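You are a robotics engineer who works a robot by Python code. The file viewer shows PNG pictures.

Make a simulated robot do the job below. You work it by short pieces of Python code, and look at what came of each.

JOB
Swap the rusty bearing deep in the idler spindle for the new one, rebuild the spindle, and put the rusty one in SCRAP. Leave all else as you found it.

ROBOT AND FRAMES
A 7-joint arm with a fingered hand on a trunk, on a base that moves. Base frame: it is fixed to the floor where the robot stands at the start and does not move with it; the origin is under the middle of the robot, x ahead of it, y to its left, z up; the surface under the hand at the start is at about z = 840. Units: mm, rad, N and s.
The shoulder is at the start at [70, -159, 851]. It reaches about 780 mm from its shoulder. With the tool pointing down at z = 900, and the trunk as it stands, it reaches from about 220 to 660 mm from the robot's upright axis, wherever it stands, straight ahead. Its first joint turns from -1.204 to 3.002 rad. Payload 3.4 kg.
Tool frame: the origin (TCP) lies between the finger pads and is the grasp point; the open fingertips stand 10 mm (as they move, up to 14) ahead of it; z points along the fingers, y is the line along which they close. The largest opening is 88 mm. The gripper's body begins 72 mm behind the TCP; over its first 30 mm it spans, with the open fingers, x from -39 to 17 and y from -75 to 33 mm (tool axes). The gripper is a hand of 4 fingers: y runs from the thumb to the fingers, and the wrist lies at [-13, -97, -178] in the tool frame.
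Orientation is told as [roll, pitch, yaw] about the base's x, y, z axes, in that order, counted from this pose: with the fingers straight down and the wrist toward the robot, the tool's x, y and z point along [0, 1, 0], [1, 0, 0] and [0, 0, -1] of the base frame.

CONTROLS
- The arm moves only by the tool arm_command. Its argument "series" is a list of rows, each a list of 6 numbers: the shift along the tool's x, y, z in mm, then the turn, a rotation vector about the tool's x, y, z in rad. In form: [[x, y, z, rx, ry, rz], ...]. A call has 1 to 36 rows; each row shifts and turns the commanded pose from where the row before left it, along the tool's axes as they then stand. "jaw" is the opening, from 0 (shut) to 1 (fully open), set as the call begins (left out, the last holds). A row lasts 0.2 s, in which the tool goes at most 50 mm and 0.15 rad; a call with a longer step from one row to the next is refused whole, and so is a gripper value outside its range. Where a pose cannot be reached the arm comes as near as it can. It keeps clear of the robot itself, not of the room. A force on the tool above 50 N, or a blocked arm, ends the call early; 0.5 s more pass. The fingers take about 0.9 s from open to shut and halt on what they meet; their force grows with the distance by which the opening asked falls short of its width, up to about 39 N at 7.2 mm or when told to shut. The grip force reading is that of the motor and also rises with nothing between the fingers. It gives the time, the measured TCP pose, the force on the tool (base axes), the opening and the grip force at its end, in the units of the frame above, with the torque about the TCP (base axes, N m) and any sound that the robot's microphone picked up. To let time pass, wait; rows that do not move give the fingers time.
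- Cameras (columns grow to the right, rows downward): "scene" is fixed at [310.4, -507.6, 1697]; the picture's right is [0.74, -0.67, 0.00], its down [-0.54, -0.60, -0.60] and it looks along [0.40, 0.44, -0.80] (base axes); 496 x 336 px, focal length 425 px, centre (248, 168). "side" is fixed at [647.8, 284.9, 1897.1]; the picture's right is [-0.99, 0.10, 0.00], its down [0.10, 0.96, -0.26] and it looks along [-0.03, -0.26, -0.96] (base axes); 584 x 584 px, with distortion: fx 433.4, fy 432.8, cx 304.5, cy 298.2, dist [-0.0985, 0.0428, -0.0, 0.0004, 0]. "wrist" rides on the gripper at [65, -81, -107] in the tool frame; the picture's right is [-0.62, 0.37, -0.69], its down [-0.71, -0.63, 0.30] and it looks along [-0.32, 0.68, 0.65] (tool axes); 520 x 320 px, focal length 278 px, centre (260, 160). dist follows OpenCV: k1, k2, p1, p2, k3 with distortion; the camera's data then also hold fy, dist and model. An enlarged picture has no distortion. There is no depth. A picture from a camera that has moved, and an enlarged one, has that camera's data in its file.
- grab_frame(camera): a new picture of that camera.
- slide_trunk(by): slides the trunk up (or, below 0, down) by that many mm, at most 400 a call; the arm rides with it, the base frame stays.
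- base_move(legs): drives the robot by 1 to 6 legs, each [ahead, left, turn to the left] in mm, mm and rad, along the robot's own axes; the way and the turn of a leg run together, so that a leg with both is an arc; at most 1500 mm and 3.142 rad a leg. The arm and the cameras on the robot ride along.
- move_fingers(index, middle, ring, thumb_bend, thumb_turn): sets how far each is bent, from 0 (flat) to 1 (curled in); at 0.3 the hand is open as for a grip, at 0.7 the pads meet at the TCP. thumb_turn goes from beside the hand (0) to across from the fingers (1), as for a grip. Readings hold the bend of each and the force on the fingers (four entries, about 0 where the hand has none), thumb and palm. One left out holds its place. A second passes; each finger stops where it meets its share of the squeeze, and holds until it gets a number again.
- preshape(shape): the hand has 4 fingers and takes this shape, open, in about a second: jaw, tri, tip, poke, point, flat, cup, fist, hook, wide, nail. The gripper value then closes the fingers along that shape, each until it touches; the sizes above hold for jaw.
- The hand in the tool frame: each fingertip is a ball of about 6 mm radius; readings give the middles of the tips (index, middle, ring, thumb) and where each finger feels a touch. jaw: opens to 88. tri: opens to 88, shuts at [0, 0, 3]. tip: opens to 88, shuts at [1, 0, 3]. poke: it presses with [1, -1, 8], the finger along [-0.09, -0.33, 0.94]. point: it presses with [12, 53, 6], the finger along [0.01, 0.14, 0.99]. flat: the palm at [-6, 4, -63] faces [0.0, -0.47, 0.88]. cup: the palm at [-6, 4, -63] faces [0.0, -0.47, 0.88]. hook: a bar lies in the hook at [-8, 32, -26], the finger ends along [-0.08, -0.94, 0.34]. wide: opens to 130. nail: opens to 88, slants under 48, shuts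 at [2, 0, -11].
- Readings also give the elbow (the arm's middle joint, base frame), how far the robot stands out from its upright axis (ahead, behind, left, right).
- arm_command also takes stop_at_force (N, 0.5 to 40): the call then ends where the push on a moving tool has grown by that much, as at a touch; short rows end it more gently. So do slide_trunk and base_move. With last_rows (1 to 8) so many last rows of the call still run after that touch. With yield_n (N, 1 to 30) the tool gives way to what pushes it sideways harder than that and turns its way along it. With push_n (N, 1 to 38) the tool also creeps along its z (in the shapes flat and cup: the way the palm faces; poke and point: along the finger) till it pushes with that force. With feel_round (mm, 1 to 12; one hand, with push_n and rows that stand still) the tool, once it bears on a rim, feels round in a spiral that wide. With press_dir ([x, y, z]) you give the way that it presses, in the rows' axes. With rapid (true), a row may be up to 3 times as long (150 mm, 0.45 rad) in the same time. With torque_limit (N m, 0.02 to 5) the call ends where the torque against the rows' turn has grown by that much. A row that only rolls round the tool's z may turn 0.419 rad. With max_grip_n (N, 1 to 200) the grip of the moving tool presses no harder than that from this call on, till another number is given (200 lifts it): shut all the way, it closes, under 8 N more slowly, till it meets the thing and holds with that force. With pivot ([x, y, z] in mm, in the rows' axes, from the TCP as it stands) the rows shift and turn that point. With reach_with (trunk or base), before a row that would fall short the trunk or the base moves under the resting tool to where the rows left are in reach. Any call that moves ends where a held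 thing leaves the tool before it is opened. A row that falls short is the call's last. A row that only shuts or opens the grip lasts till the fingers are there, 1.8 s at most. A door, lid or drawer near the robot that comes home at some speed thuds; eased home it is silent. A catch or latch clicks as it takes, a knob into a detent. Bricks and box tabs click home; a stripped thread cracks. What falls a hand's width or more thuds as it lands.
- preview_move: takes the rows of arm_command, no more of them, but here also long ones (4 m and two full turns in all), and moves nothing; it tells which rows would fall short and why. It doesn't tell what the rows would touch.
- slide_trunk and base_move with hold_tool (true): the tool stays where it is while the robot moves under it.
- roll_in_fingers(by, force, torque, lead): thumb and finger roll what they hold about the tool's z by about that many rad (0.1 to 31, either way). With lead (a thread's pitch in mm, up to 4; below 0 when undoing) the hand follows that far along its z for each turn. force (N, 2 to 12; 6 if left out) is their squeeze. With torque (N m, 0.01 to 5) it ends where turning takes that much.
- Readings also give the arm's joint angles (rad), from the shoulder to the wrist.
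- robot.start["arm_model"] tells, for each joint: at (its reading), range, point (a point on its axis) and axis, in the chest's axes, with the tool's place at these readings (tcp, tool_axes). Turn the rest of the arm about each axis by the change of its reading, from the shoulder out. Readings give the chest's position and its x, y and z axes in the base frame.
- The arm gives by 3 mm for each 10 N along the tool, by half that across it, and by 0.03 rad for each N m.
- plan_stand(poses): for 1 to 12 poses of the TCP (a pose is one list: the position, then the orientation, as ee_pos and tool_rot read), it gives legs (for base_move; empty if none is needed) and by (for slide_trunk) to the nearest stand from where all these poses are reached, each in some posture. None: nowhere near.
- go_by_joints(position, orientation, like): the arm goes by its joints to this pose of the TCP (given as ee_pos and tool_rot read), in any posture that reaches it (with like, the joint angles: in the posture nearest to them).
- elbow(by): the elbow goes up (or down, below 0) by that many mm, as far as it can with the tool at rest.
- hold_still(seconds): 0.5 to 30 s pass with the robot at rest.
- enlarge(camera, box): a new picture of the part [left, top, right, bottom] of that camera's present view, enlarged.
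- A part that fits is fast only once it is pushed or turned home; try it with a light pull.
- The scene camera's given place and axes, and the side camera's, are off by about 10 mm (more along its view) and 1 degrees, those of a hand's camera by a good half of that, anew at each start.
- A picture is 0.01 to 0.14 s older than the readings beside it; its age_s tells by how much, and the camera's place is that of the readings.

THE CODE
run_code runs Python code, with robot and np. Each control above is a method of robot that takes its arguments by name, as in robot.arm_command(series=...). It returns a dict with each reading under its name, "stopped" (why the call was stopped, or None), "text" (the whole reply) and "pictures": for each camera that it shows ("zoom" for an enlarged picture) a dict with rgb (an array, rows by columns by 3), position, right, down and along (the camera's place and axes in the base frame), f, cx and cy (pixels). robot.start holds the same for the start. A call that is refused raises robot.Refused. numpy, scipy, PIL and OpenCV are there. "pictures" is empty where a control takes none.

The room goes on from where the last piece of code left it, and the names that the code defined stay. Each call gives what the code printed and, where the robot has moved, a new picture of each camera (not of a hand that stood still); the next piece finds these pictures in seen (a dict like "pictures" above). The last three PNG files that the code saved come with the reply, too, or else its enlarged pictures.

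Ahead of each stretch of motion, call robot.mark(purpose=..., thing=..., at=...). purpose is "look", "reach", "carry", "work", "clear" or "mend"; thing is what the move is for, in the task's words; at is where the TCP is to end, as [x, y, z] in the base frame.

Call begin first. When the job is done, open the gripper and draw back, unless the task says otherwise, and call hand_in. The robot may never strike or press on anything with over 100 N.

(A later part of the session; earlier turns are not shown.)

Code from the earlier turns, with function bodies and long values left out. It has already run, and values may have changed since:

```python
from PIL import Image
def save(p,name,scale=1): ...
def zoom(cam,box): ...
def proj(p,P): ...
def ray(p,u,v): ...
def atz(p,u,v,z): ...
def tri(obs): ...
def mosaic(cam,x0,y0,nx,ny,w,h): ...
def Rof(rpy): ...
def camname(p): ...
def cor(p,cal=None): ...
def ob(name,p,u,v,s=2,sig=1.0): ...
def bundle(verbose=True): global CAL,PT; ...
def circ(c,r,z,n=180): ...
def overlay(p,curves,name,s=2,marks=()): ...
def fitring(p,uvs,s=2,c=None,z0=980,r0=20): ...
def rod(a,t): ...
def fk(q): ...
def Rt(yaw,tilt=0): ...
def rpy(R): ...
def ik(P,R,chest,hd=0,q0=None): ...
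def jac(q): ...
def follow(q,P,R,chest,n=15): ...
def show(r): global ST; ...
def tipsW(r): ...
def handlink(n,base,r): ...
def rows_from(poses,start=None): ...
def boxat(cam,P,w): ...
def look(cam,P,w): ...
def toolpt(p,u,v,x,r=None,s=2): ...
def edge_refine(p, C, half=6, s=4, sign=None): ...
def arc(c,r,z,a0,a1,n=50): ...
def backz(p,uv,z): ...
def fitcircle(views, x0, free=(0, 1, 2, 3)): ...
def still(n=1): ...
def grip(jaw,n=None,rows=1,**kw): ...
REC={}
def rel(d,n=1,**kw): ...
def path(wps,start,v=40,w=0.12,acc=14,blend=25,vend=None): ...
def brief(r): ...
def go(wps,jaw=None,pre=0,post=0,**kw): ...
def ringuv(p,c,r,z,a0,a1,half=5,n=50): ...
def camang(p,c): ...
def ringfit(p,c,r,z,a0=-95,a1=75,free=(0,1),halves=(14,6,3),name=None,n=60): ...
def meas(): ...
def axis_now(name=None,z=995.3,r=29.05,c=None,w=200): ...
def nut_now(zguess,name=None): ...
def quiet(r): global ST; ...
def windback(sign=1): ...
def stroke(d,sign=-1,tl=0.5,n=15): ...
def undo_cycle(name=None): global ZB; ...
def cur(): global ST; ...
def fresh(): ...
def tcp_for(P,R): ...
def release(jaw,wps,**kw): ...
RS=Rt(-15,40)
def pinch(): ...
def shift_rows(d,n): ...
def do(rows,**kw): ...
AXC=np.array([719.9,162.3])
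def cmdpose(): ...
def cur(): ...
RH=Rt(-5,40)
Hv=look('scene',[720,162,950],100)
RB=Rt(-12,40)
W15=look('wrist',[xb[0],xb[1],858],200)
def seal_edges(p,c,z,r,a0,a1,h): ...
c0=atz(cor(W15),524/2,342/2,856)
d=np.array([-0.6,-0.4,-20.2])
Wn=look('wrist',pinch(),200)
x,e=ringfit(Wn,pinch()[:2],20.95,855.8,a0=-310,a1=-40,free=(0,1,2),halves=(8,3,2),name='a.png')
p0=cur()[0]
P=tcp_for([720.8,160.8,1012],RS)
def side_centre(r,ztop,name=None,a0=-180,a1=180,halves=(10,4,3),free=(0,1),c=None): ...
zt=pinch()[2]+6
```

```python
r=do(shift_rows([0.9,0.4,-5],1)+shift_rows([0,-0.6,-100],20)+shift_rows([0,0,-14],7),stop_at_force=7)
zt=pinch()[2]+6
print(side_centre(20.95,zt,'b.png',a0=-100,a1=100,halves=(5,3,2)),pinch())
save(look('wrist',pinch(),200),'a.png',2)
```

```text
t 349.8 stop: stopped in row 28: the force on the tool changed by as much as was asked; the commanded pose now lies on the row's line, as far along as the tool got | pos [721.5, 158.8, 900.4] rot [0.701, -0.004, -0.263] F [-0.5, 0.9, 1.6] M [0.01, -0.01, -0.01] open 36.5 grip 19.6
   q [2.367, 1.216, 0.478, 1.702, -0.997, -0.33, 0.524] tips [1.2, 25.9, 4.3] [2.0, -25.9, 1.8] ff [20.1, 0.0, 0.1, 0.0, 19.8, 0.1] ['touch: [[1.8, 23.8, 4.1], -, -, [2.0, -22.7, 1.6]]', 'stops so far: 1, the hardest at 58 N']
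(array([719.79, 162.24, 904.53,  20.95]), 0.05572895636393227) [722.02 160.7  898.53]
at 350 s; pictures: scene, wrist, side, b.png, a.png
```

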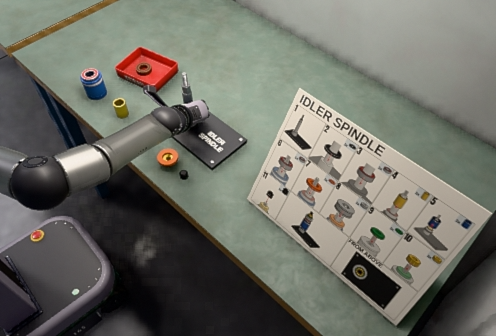

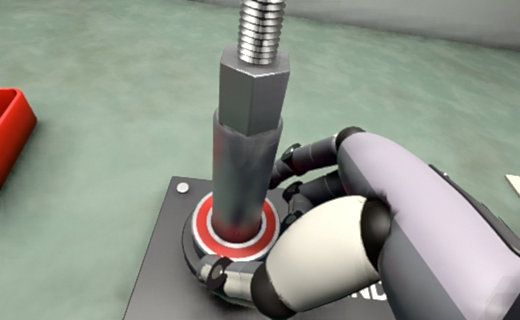

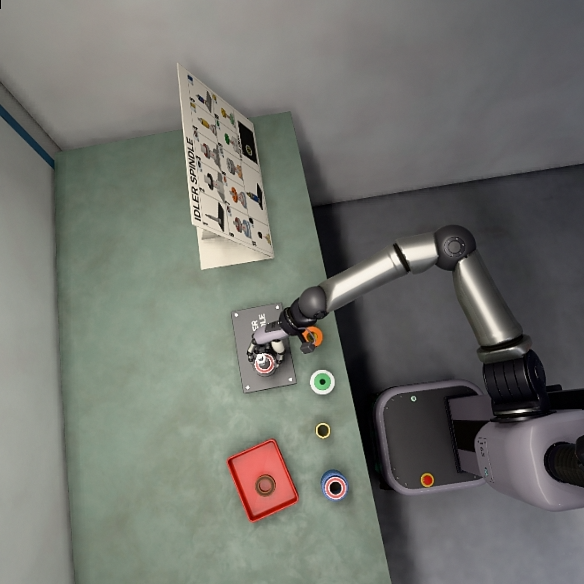

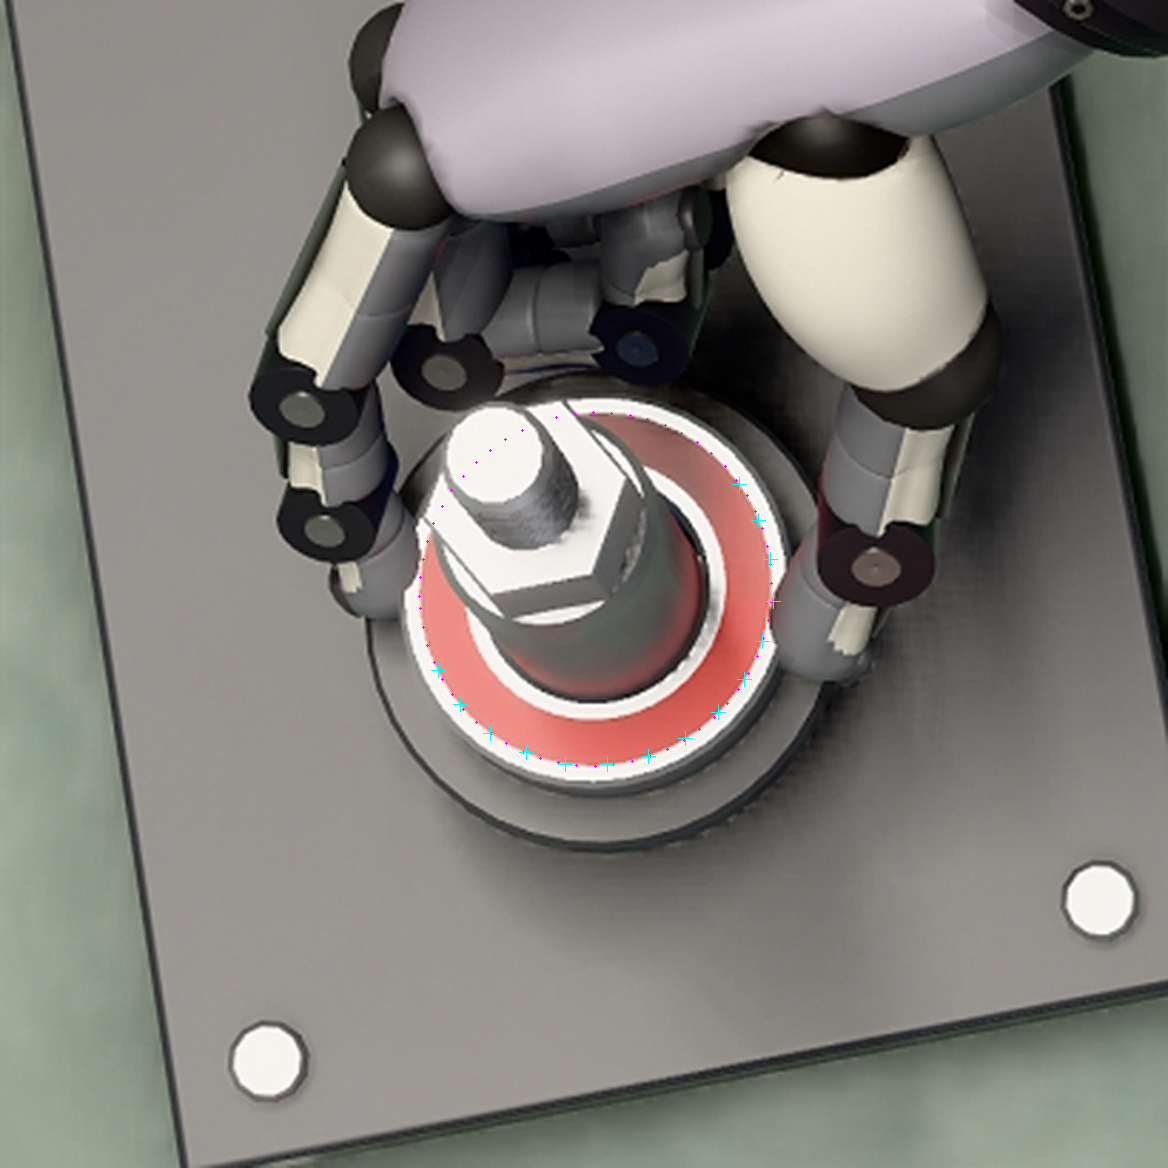

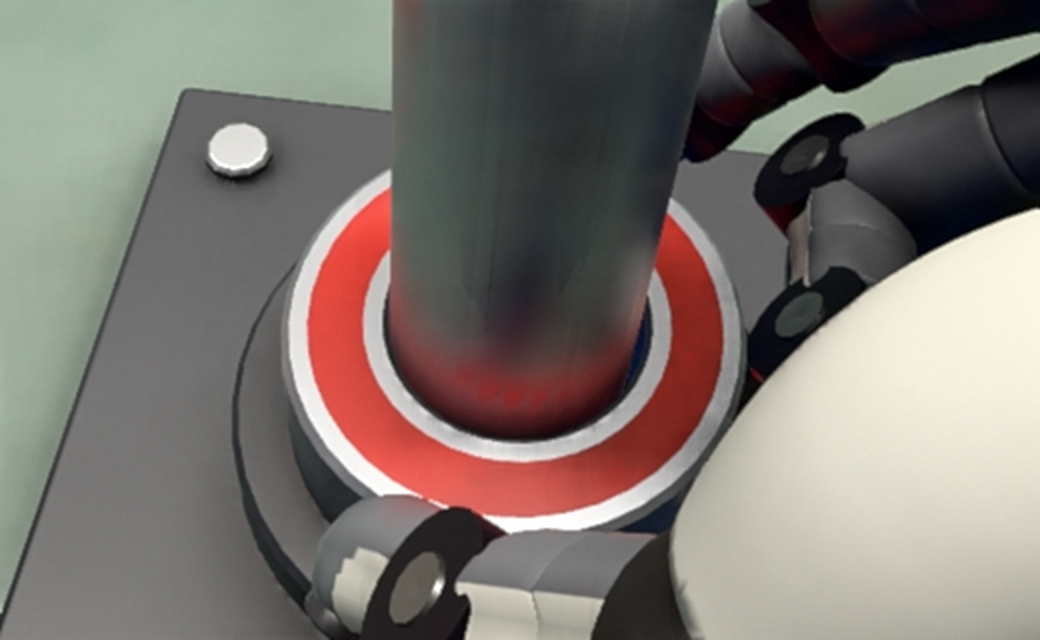

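```python
xs,e=side_centre(16.0,889.3,'c.png',c=np.array([604.5,325.5]),halves=(10,4,3),free=(0,1,3));print(xs,e)
robot.mark(purpose='reach',thing='yellow sleeve',at=REC['sleeve_table']['ee_pos'])
p0=cur()[0];Pt=REC['sleeve_table_cmd'][0]
r=go([([p0[0],p0[1]-1,1078],RS),([640,270,1060],Rt(-8,40)),(Pt+[0,0,62],RH)],jaw=60/88,pre=4,v=45,blend=30,vend=8)
r=show(robot.preshape(shape='tri'));PINV=np.array([-0.1,0.2,2.4])
Hn=look('scene',[720,162,950],100);save(Hn,'a.png',2)
r=go([(Pt+[0,0,1],RH)],jaw=48/88,v=22,acc=8,vend=4)
S16=look('side',pinch(),70);overlay(S16,[circ(xs[:2],16.7,877)],'b.png',1.5,marks=list(tipsW(ST)));print(pinch())
```

```text
[604.39 327.24 889.3   16.18] 0.008301582436194721
t 355.4 stop: None | pos [606.5, 324.3, 937.2] rot [0.701, 0.0, -0.088] F [-0.2, 0.7, 0.1] M [0.03, -0.03, 0.01] open 63.3 grip 0.1
   q [2.478, 1.318, 0.616, 2.335, -1.918, -0.541, 1.518] tips [0.1, 35.7, 4.6] [-1.0, -37.0, 3.4] ff [0.1, 0.0, 0.0, 0.0, 0.0, 0.0] ['stops so far: 1, the hardest at 58 N']
t 356.3 stop: None | pos [606.5, 324.3, 937.1] rot [0.701, 0.0, -0.088] F [0.9, -0.5, -1.1] M [0.05, -0.02, 0.01] open 86.4 grip 0.1
t 358.0 stop: None | pos [606.3, 323.3, 878.9] rot [0.701, 0.0, -0.086] F [0.9, 0.7, 0.0] M [0.0, -0.02, 0.0] open 46.9 grip 0.0
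   q [2.246, 1.293, 0.623, 2.314, -2.286, -0.435, 1.754] tips [7.3, 30.5, 3.0] [0.4, -29.8, 2.0] ff [0.0, 0.1, 0.0, 0.0, 0.1, 0.1] ['stops so far: 1, the hardest at 58 N']
[606.63 324.75 877.  ]
at 358 s; pictures: scene, wrist, side, c.png, a.png, b.png
```

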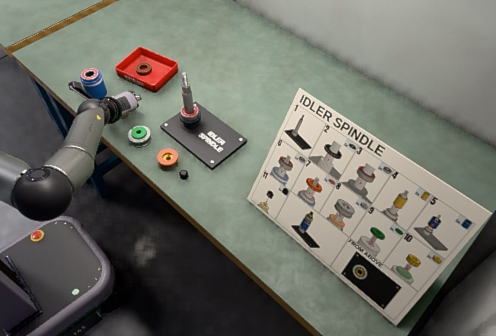

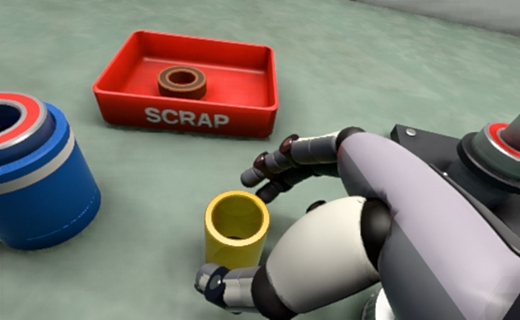

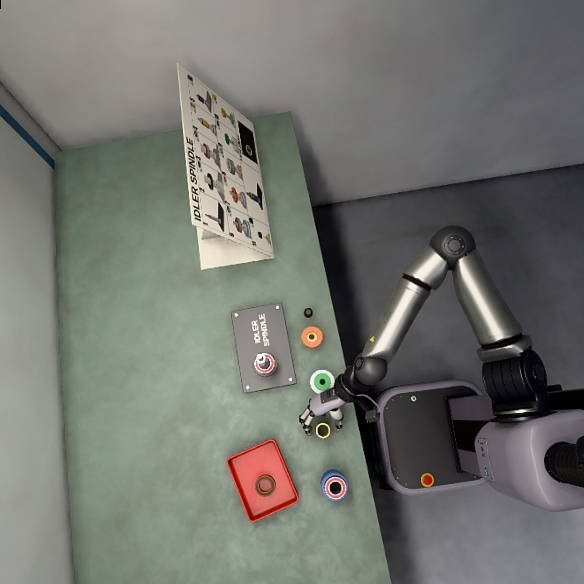

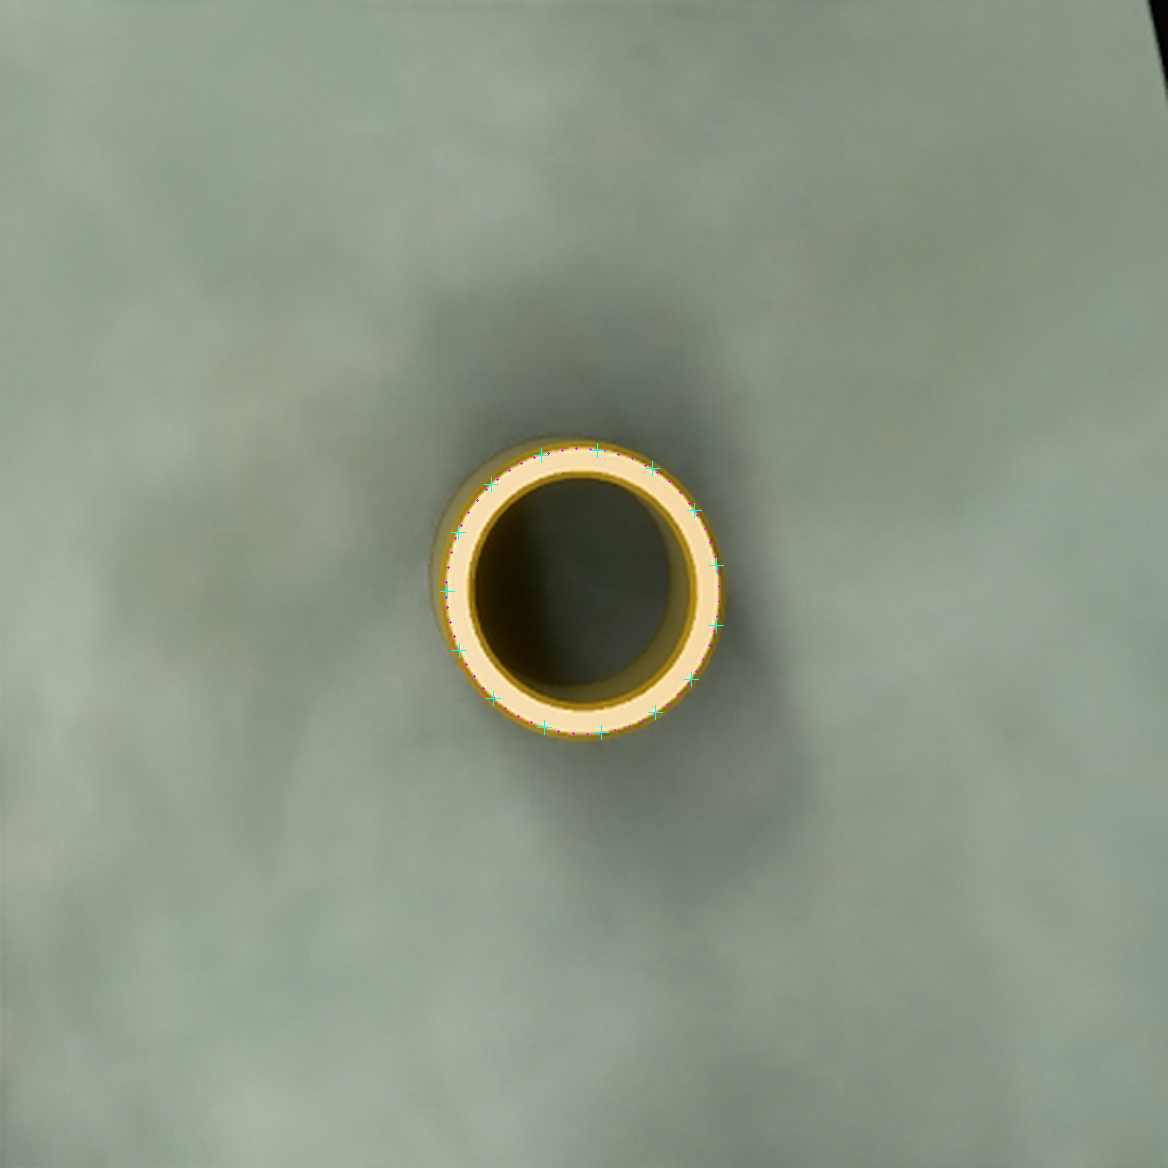

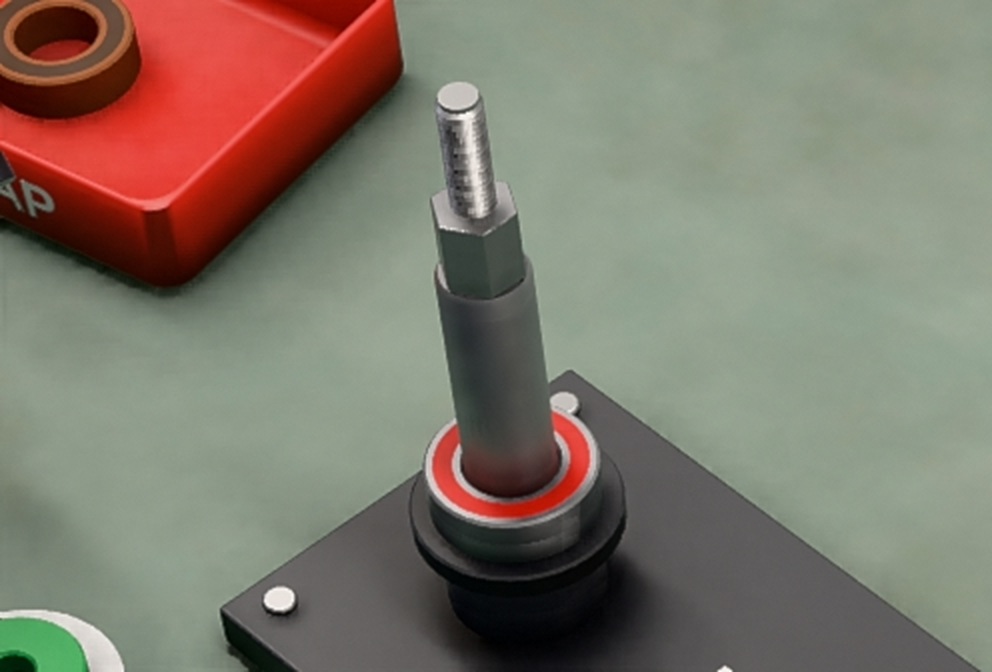

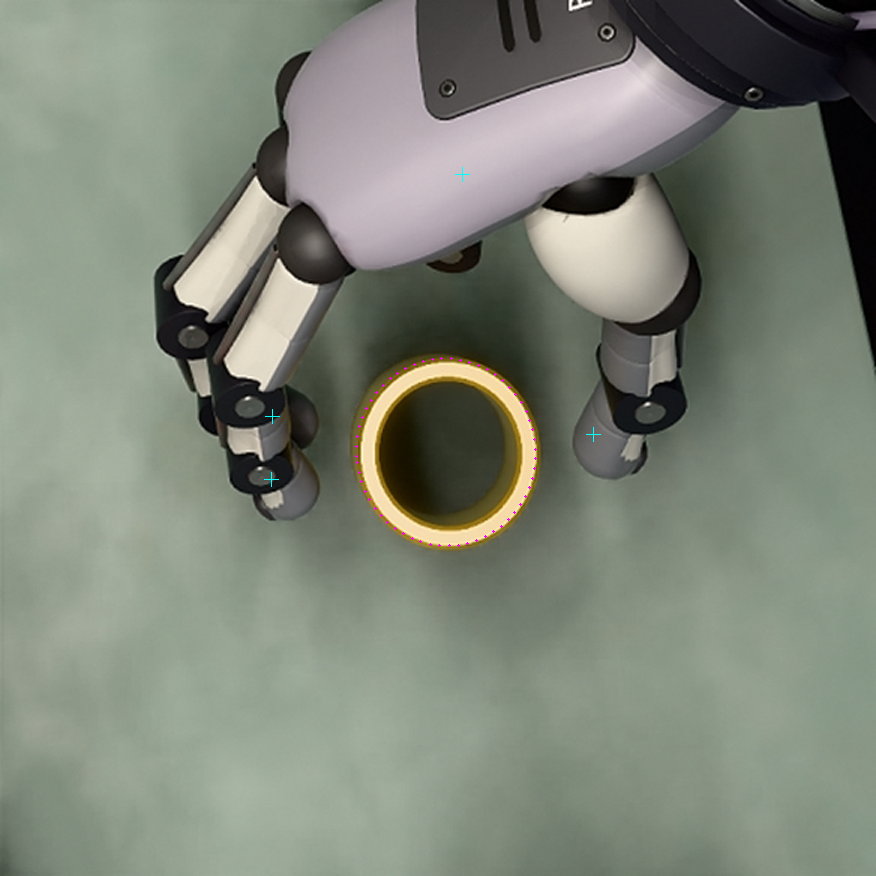

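```python
r=grip(0,16)
robot.mark(purpose='carry',thing='yellow sleeve onto the shaft',at=REC['sleeve_shaft']['ee_pos'])
p0=cur()[0];P=tcp_for([721.0,160.6,1036],RS)
r=go([(p0+[0,0,90],RH),([665,240,1095],Rt(-11,40)),(P+[0,1,66],RS),(P,RS)],v=42,acc=12,blend=25,vend=5)
zt=pinch()[2]+13
print(side_centre(16.18,zt,'b.png',halves=(8,3,2)),pinch())
Hs2=look('scene',[720,162,1010],70);overlay(Hs2,[circ(AXC,16.8,zt-45.5)],'c.png',2)
save(look('wrist',pinch(),200),'a.png',2)
```

```text
t 359.8 stop: None | pos [606.4, 323.3, 878.8] rot [0.701, 0.0, -0.088] F [0.2, -0.8, 0.1] M [0.01, -0.01, 0.0] open 27.5 grip 15.8
   tips [[7.9, 20.2, 3.2], [-8.0, 19.1, 3.2], [-20.8, -6.3, -52.4], [-0.3, -19.8, 2.0]] ff [7.7, 7.6, 0.0, 0.0, 15.2, 0.0] ['mean force: [-0.14, 0.13, 0.14]', 'touch: [[7.1, 16.0, 3.3], [-6.5, 15.8, 3.0], -, [0.0, -17.1, 2.2]]', "joints allow a turn about the tool's z of: [3.84, -5.76]", 'stops so far: 1, the hardest at 58 N']
t 363.7 stop: None | pos [720.7, 158.3, 1037.1] rot [0.698, 0.003, -0.261] F [0.1, -0.2, -1.1] M [0.02, 0.05, -0.03] open 26.9 grip 16.3
   q [2.482, 1.253, 0.785, 1.646, -1.14, -0.754, 0.728] tips [7.3, 18.9, 2.6] [-0.9, -20.3, 1.8] ff [7.4, 7.8, 0.0, 0.0, 15.2, 0.1] ['touch: [[6.8, 16.1, 3.0], [-7.1, 15.0, 3.6], -, [-0.8, -17.0, 1.7]]', 'stops so far: 1, the hardest at 58 N']
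(array([ 719.22,  160.61, 1048.2 ,   16.18]), 0.09958838911482104) [ 721.27  159.67 1035.2 ]
at 364 s; pictures: scene, wrist, side, b.png, c.png, a.png
```

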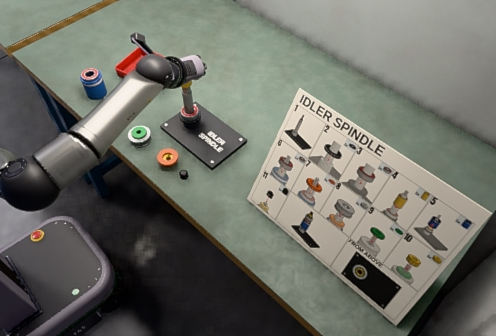

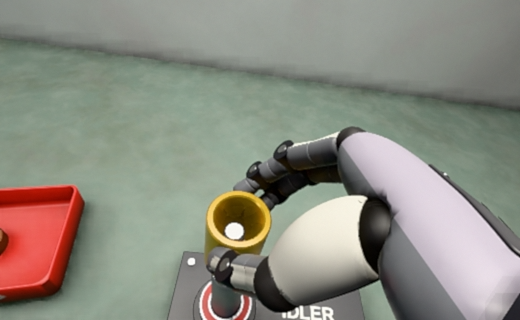

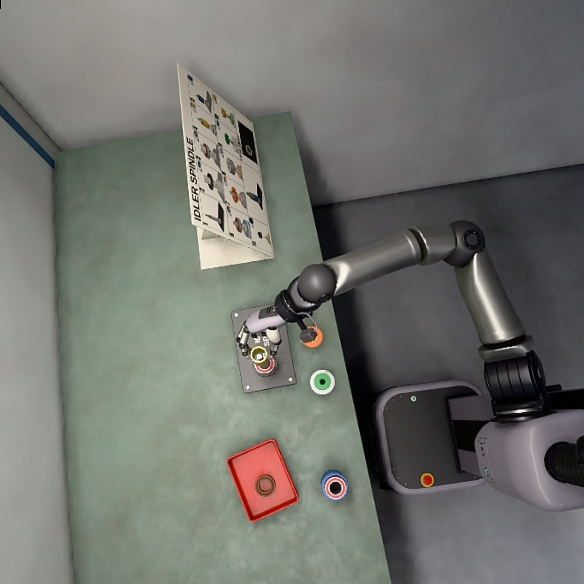

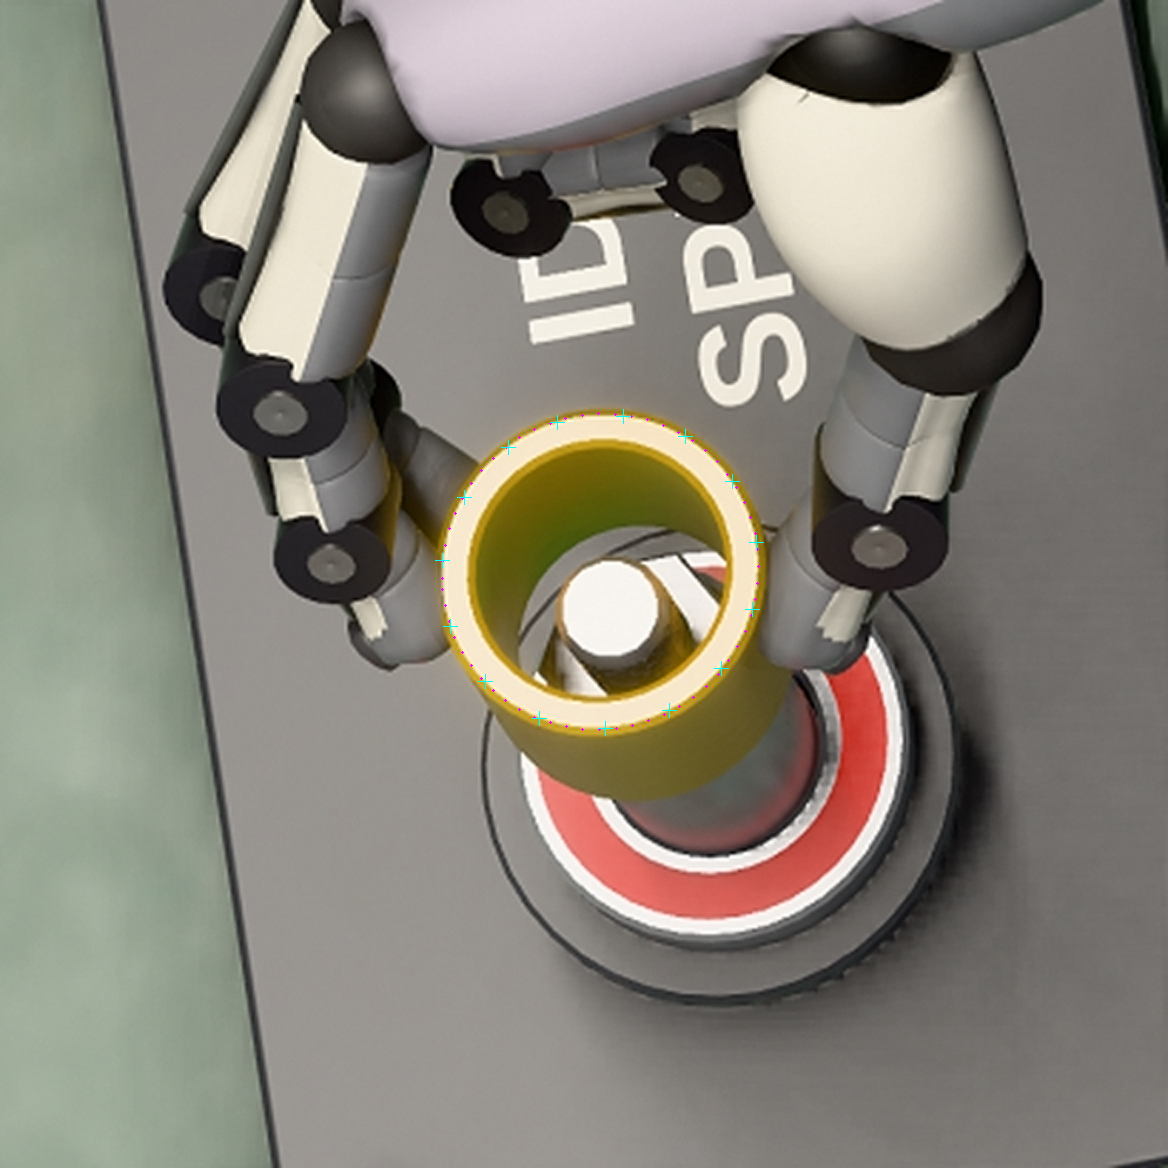

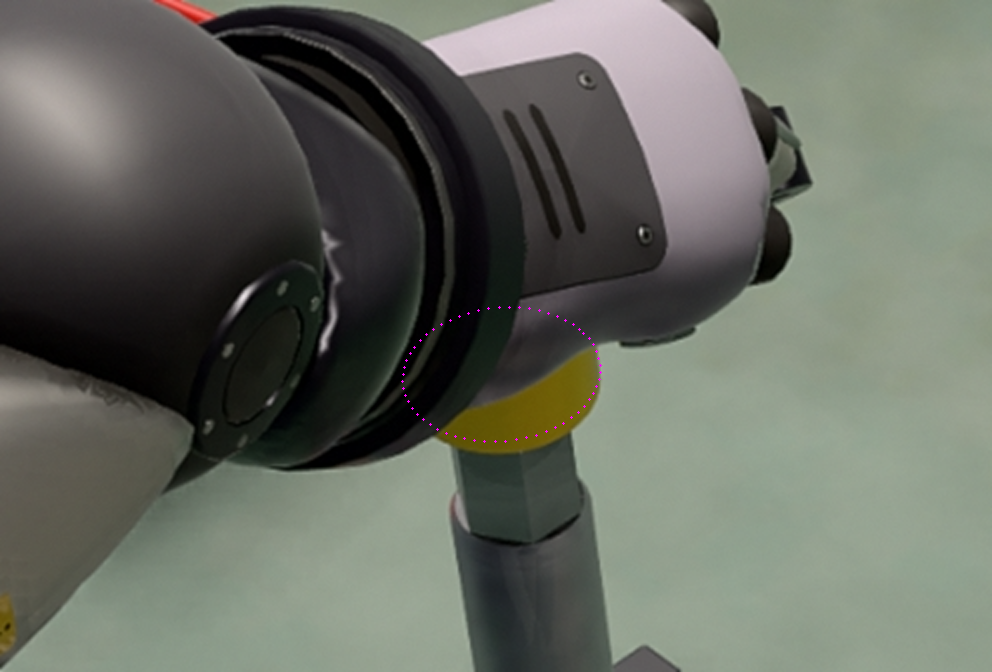

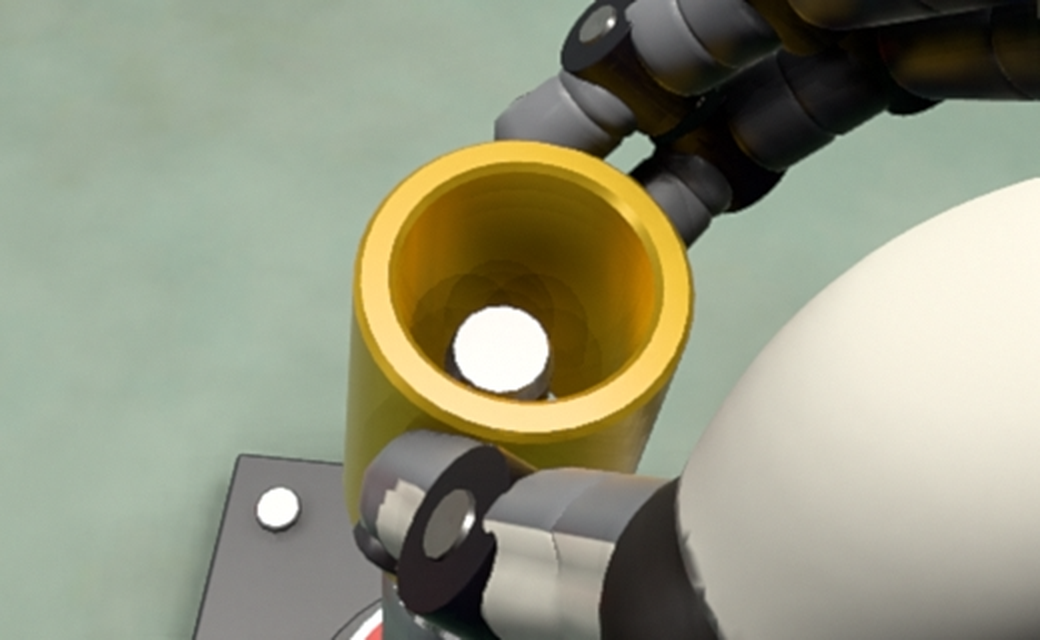

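```python
S=look('side',[*AXC,zt],60)
xb1=ringfit(S,[719.2,161],16.7,zt-45.8,a0=-60,a1=60,halves=(6,3,2));xb2=ringfit(S,[719.2,161],12.9,zt-45.5,a0=130,a1=230,halves=(6,3,2));print(xb1,xb2)
cb=(xb1[0][:2]+xb2[0][:2])/2;d=np.array([720.0,162.4])-(0.7*cb+0.3*np.array([719.22,160.61]));print(d)
assert np.linalg.norm(d)<3
r=do(shift_rows([d[0],d[1],-2],1)+shift_rows([0,-0.6,-87],18)+shift_rows([0,0,-14],7),stop_at_force=7)
print(pinch());save(look('wrist',pinch(),200),'a.png',2);save(look('side',pinch(),60),'b.png',1.5)
```

```text
(array([ 719.5,  162.6, 1002.4,   16.7]), 0.04658959661065154) (array([ 719.56,  162.71, 1002.7 ,   12.9 ]), 0.028825803433974784)
[0.56 0.36]
t 369.6 stop: stopped in row 26: the force on the tool changed by as much as was asked; the commanded pose now lies on the row's line, as far along as the tool got | pos [721.3, 157.9, 942.3] rot [0.7, -0.001, -0.26] F [-0.6, 1.4, 1.6] M [-0.05, 0.01, -0.05] open 26.6 grip 15.9
   q [2.321, 1.293, 0.705, 1.705, -1.185, -0.515, 0.677] tips [7.3, 18.9, 2.6] [-0.4, -20.7, 2.4] ff [8.2, 8.0, 0.1, 0.0, 15.6, 0.0] ['touch: [[6.8, 16.3, 2.9], [-6.0, 15.8, 4.6], -, [0.3, -16.9, 2.2]]', 'stops so far: 1, the hardest at 58 N']
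[721.87 159.27 940.4 ]
at 370 s; pictures: scene, wrist, side, a.png, b.png
```

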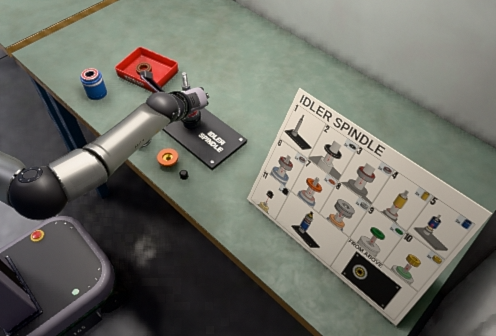

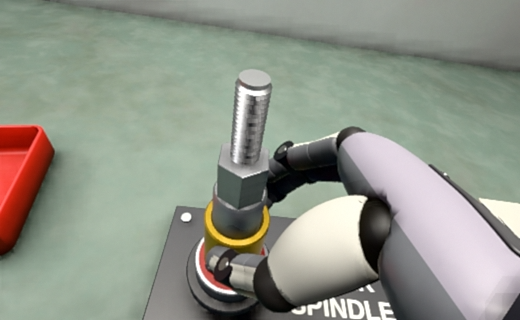

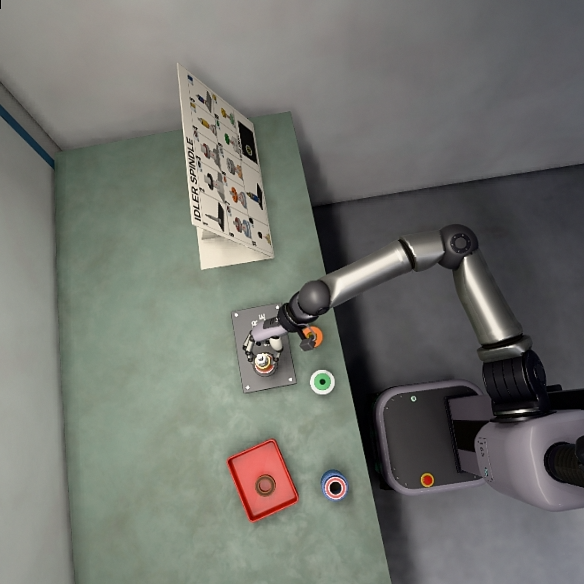

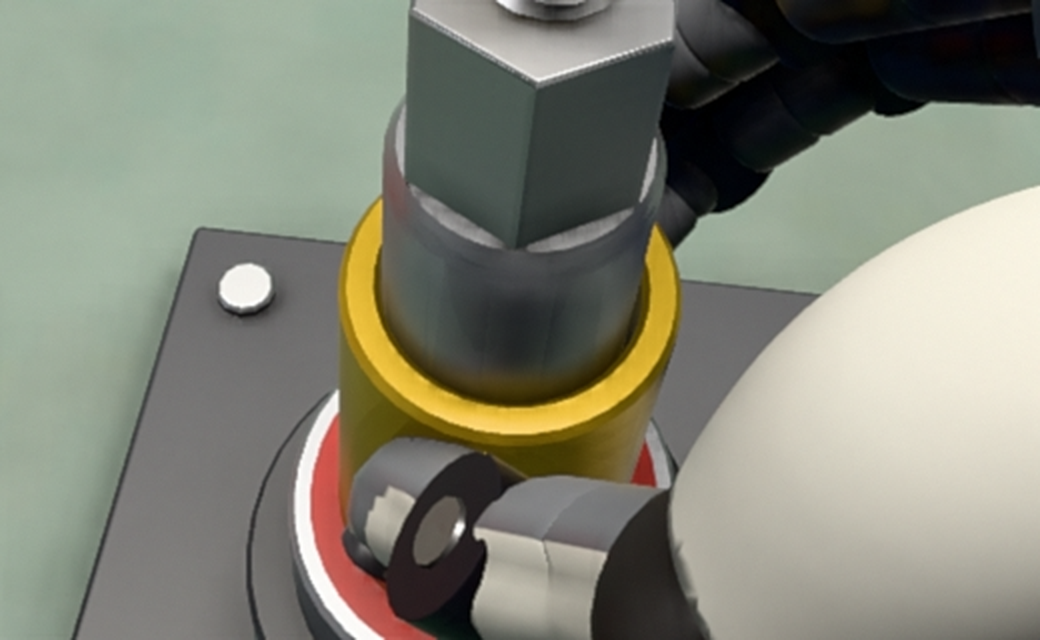

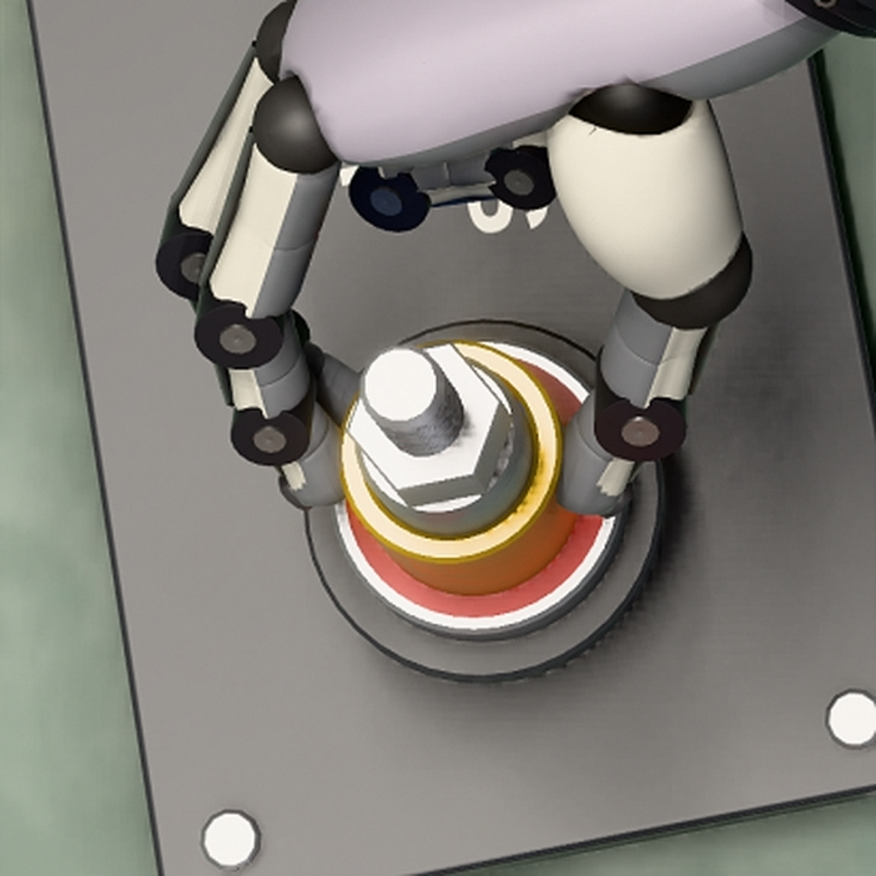

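```python
xh,e=side_centre(20.95,843.7+74.5,None,c=np.array([594,448.]),halves=(12,4,3),free=(0,1,3));print(xh,e)
robot.mark(purpose='reach',thing='blue housing with its upper bearing',at=REC['housing_table']['ee_pos'])
p0=cur()[0];Pt=REC['housing_table_cmd'][0]
r=go([([p0[0],p0[1],1080],RS),([640,300,1065],Rt(-9,40)),(Pt+[2,-4,95],RH),(Pt+[0,0,0.5],RH)],jaw=74/88,pre=4,v=45,blend=30,vend=4)
Hn=look('scene',[720,162,950],100)
Image.fromarray(np.hstack([np.asarray(Hv['rgb'])[:,170:350],np.asarray(Hn['rgb'])[:,170:350]]).astype(np.uint8)).resize((1080,1008),Image.BICUBIC).save('a.png')
S17=look('side',pinch(),70);overlay(S17,[circ(xh[:2],29,895.5)],'b.png',1.5,marks=list(tipsW(ST)));print(pinch())
```

```text
[594.06 448.51 918.2   22.66] 0.004732399208522864
t 376.0 stop: None | pos [595.7, 443.6, 893.6] rot [0.704, 0.0, -0.087] F [-0.1, 0.2, -0.7] M [-0.01, -0.01, 0.0] open 73.6 grip 0.0
   q [2.084, 0.84, 0.874, 2.36, -2.597, -0.682, 2.435] tips [8.9, 42.5, 3.3] [0.1, -43.9, 2.2] ff [0.1, 0.1, 0.1, 0.0, 0.1, 0.1] ['stops so far: 1, the hardest at 58 N']
[596.03 445.05 891.71]
at 376 s; pictures: scene, wrist, side, a.png, b.png
```

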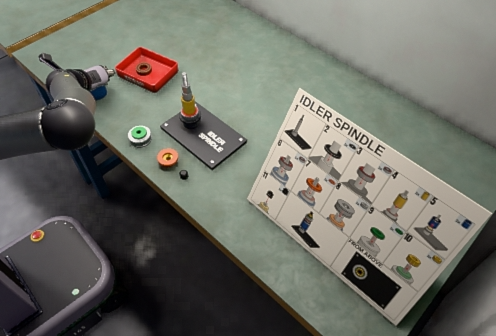

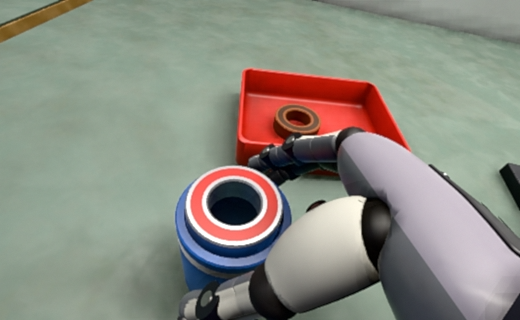

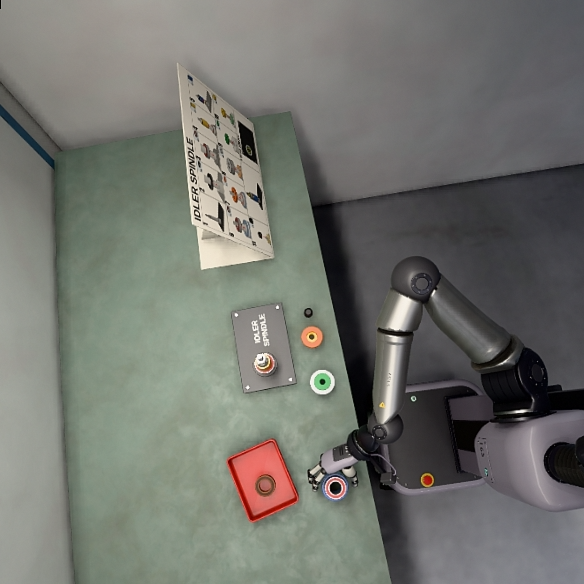

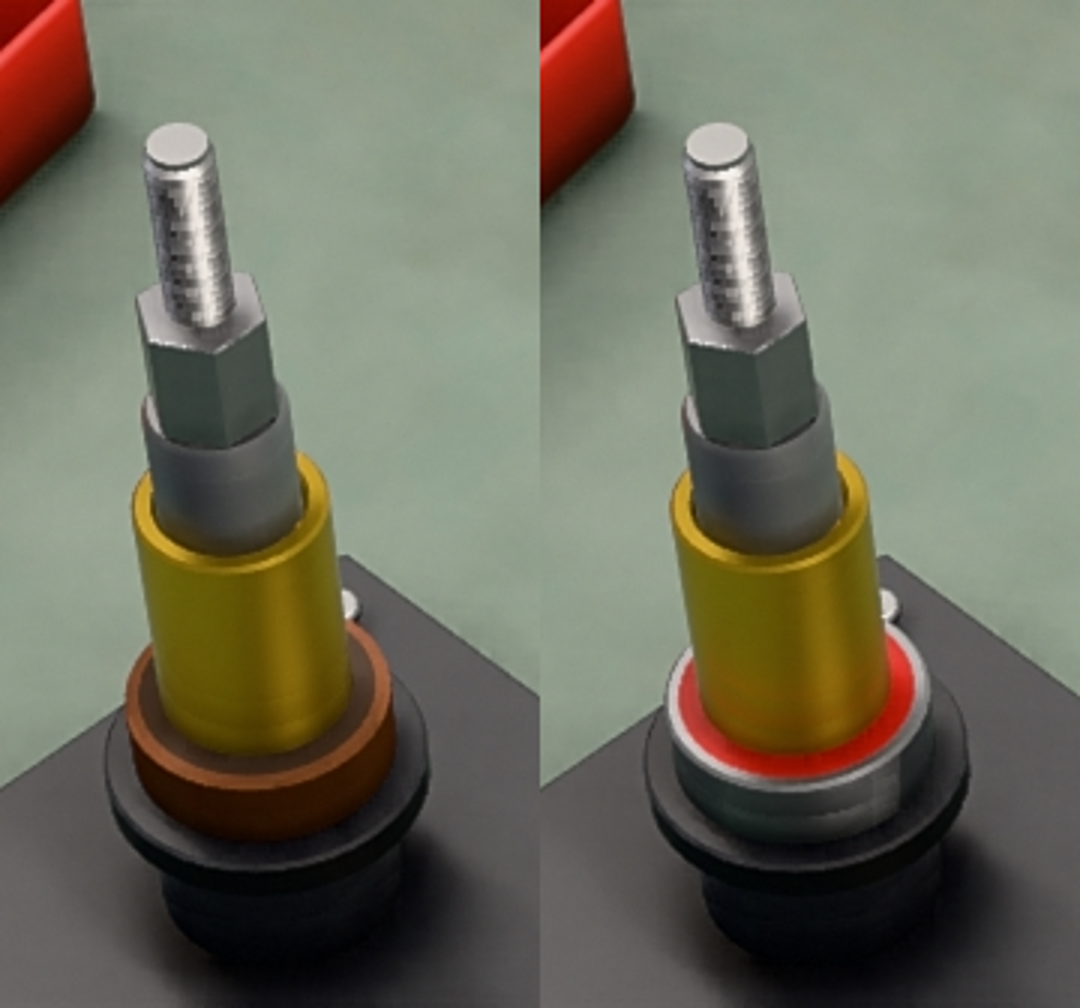

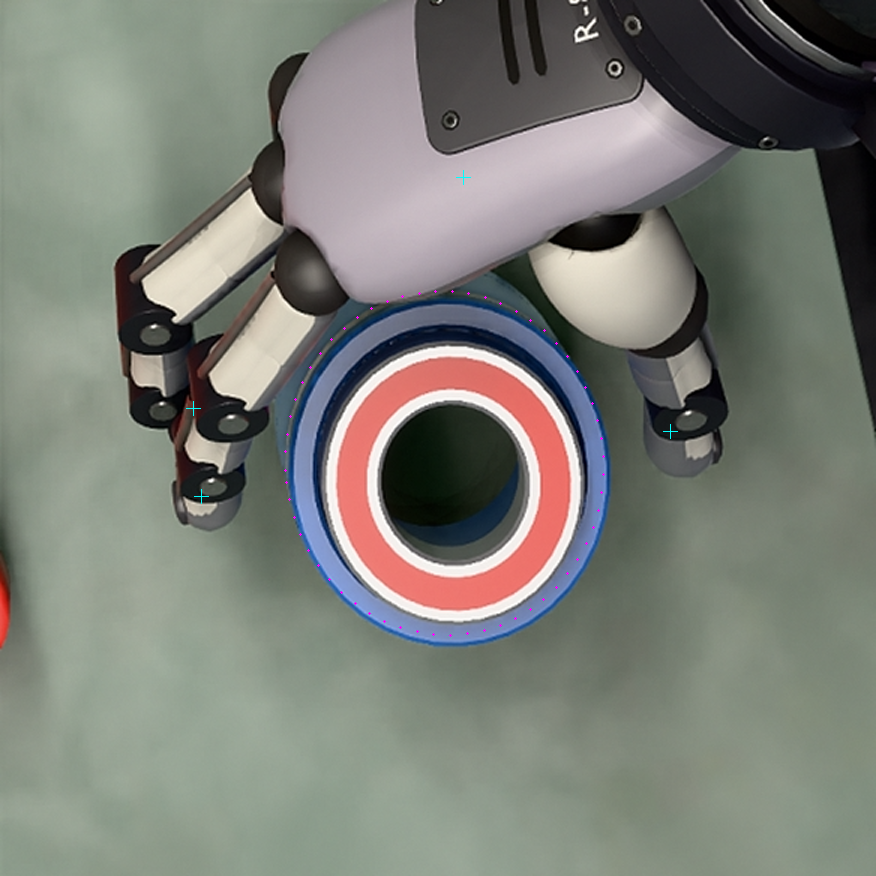

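```python
r=do(shift_rows([-0.4,2.0,0.5],1)+still(5),jaw=0,max_grip_n=24)
robot.mark(purpose='carry',thing='blue housing with its upper bearing onto the shaft',at=REC['housing_shaft']['ee_pos'])
p0=cur()[0];P=tcp_for([721.0,160.8,1014],RS)
r=go([(p0+[0,-2,110],RH),([660,290,1112],Rt(-10,40)),(P+[0,1,104],RS),(P,RS)],v=38,acc=10,blend=22,vend=5)
zt=pinch()[2]+24.3
print(side_centre(20.95,zt,'b.png',halves=(6,3,2)),pinch())
Hs3=look('scene',[720,162,970],70);overlay(Hs3,[circ(AXC,29,zt-74.5)],'c.png',2)
save(look('wrist',pinch(),260),'a.png',2)
```

```text
t 377.8 stop: None | pos [594.3, 446.4, 893.7] rot [0.704, 0.002, -0.087] F [0.0, 0.3, -0.5] M [-0.02, 0.05, -0.01] open 46.4 grip 23.8
   q [2.082, 0.833, 0.88, 2.361, -2.595, -0.689, 2.44] tips [8.1, 31.6, 2.4] [-0.3, -32.6, 3.5] ff [12.7, 10.8, 0.0, 0.0, 23.3, 0.1] ['mean force: [0.13, -0.01, 0.02]', 'touch: [[7.2, 29.3, 2.8], [-6.9, 29.3, 3.7], -, [0.0, -27.9, 2.4]]', 'stops so far: 1, the hardest at 58 N']
t 382.9 stop: None | pos [719.8, 159.5, 1016.3] rot [0.701, 0.001, -0.263] F [-0.1, 0.5, -3.7] M [0.0, 0.0, -0.01] open 44.3 grip 24.1
   q [2.471, 1.271, 0.75, 1.676, -1.161, -0.7, 0.733] tips [8.0, 31.2, 2.9] [-0.3, -32.6, 3.5] ff [11.4, 11.6, 0.0, 0.0, 23.0, 0.0] ['touch: [[7.0, 29.3, 2.8], [-7.3, 28.8, 4.0], -, [-0.2, -29.2, 2.5]]', 'stops so far: 1, the hardest at 58 N']
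(array([ 719.15,  161.42, 1038.7 ,   20.95]), 0.05820450635010843) [ 720.37  160.87 1014.4 ]
at 383 s; pictures: scene, wrist, side, b.png, c.png, a.png
```

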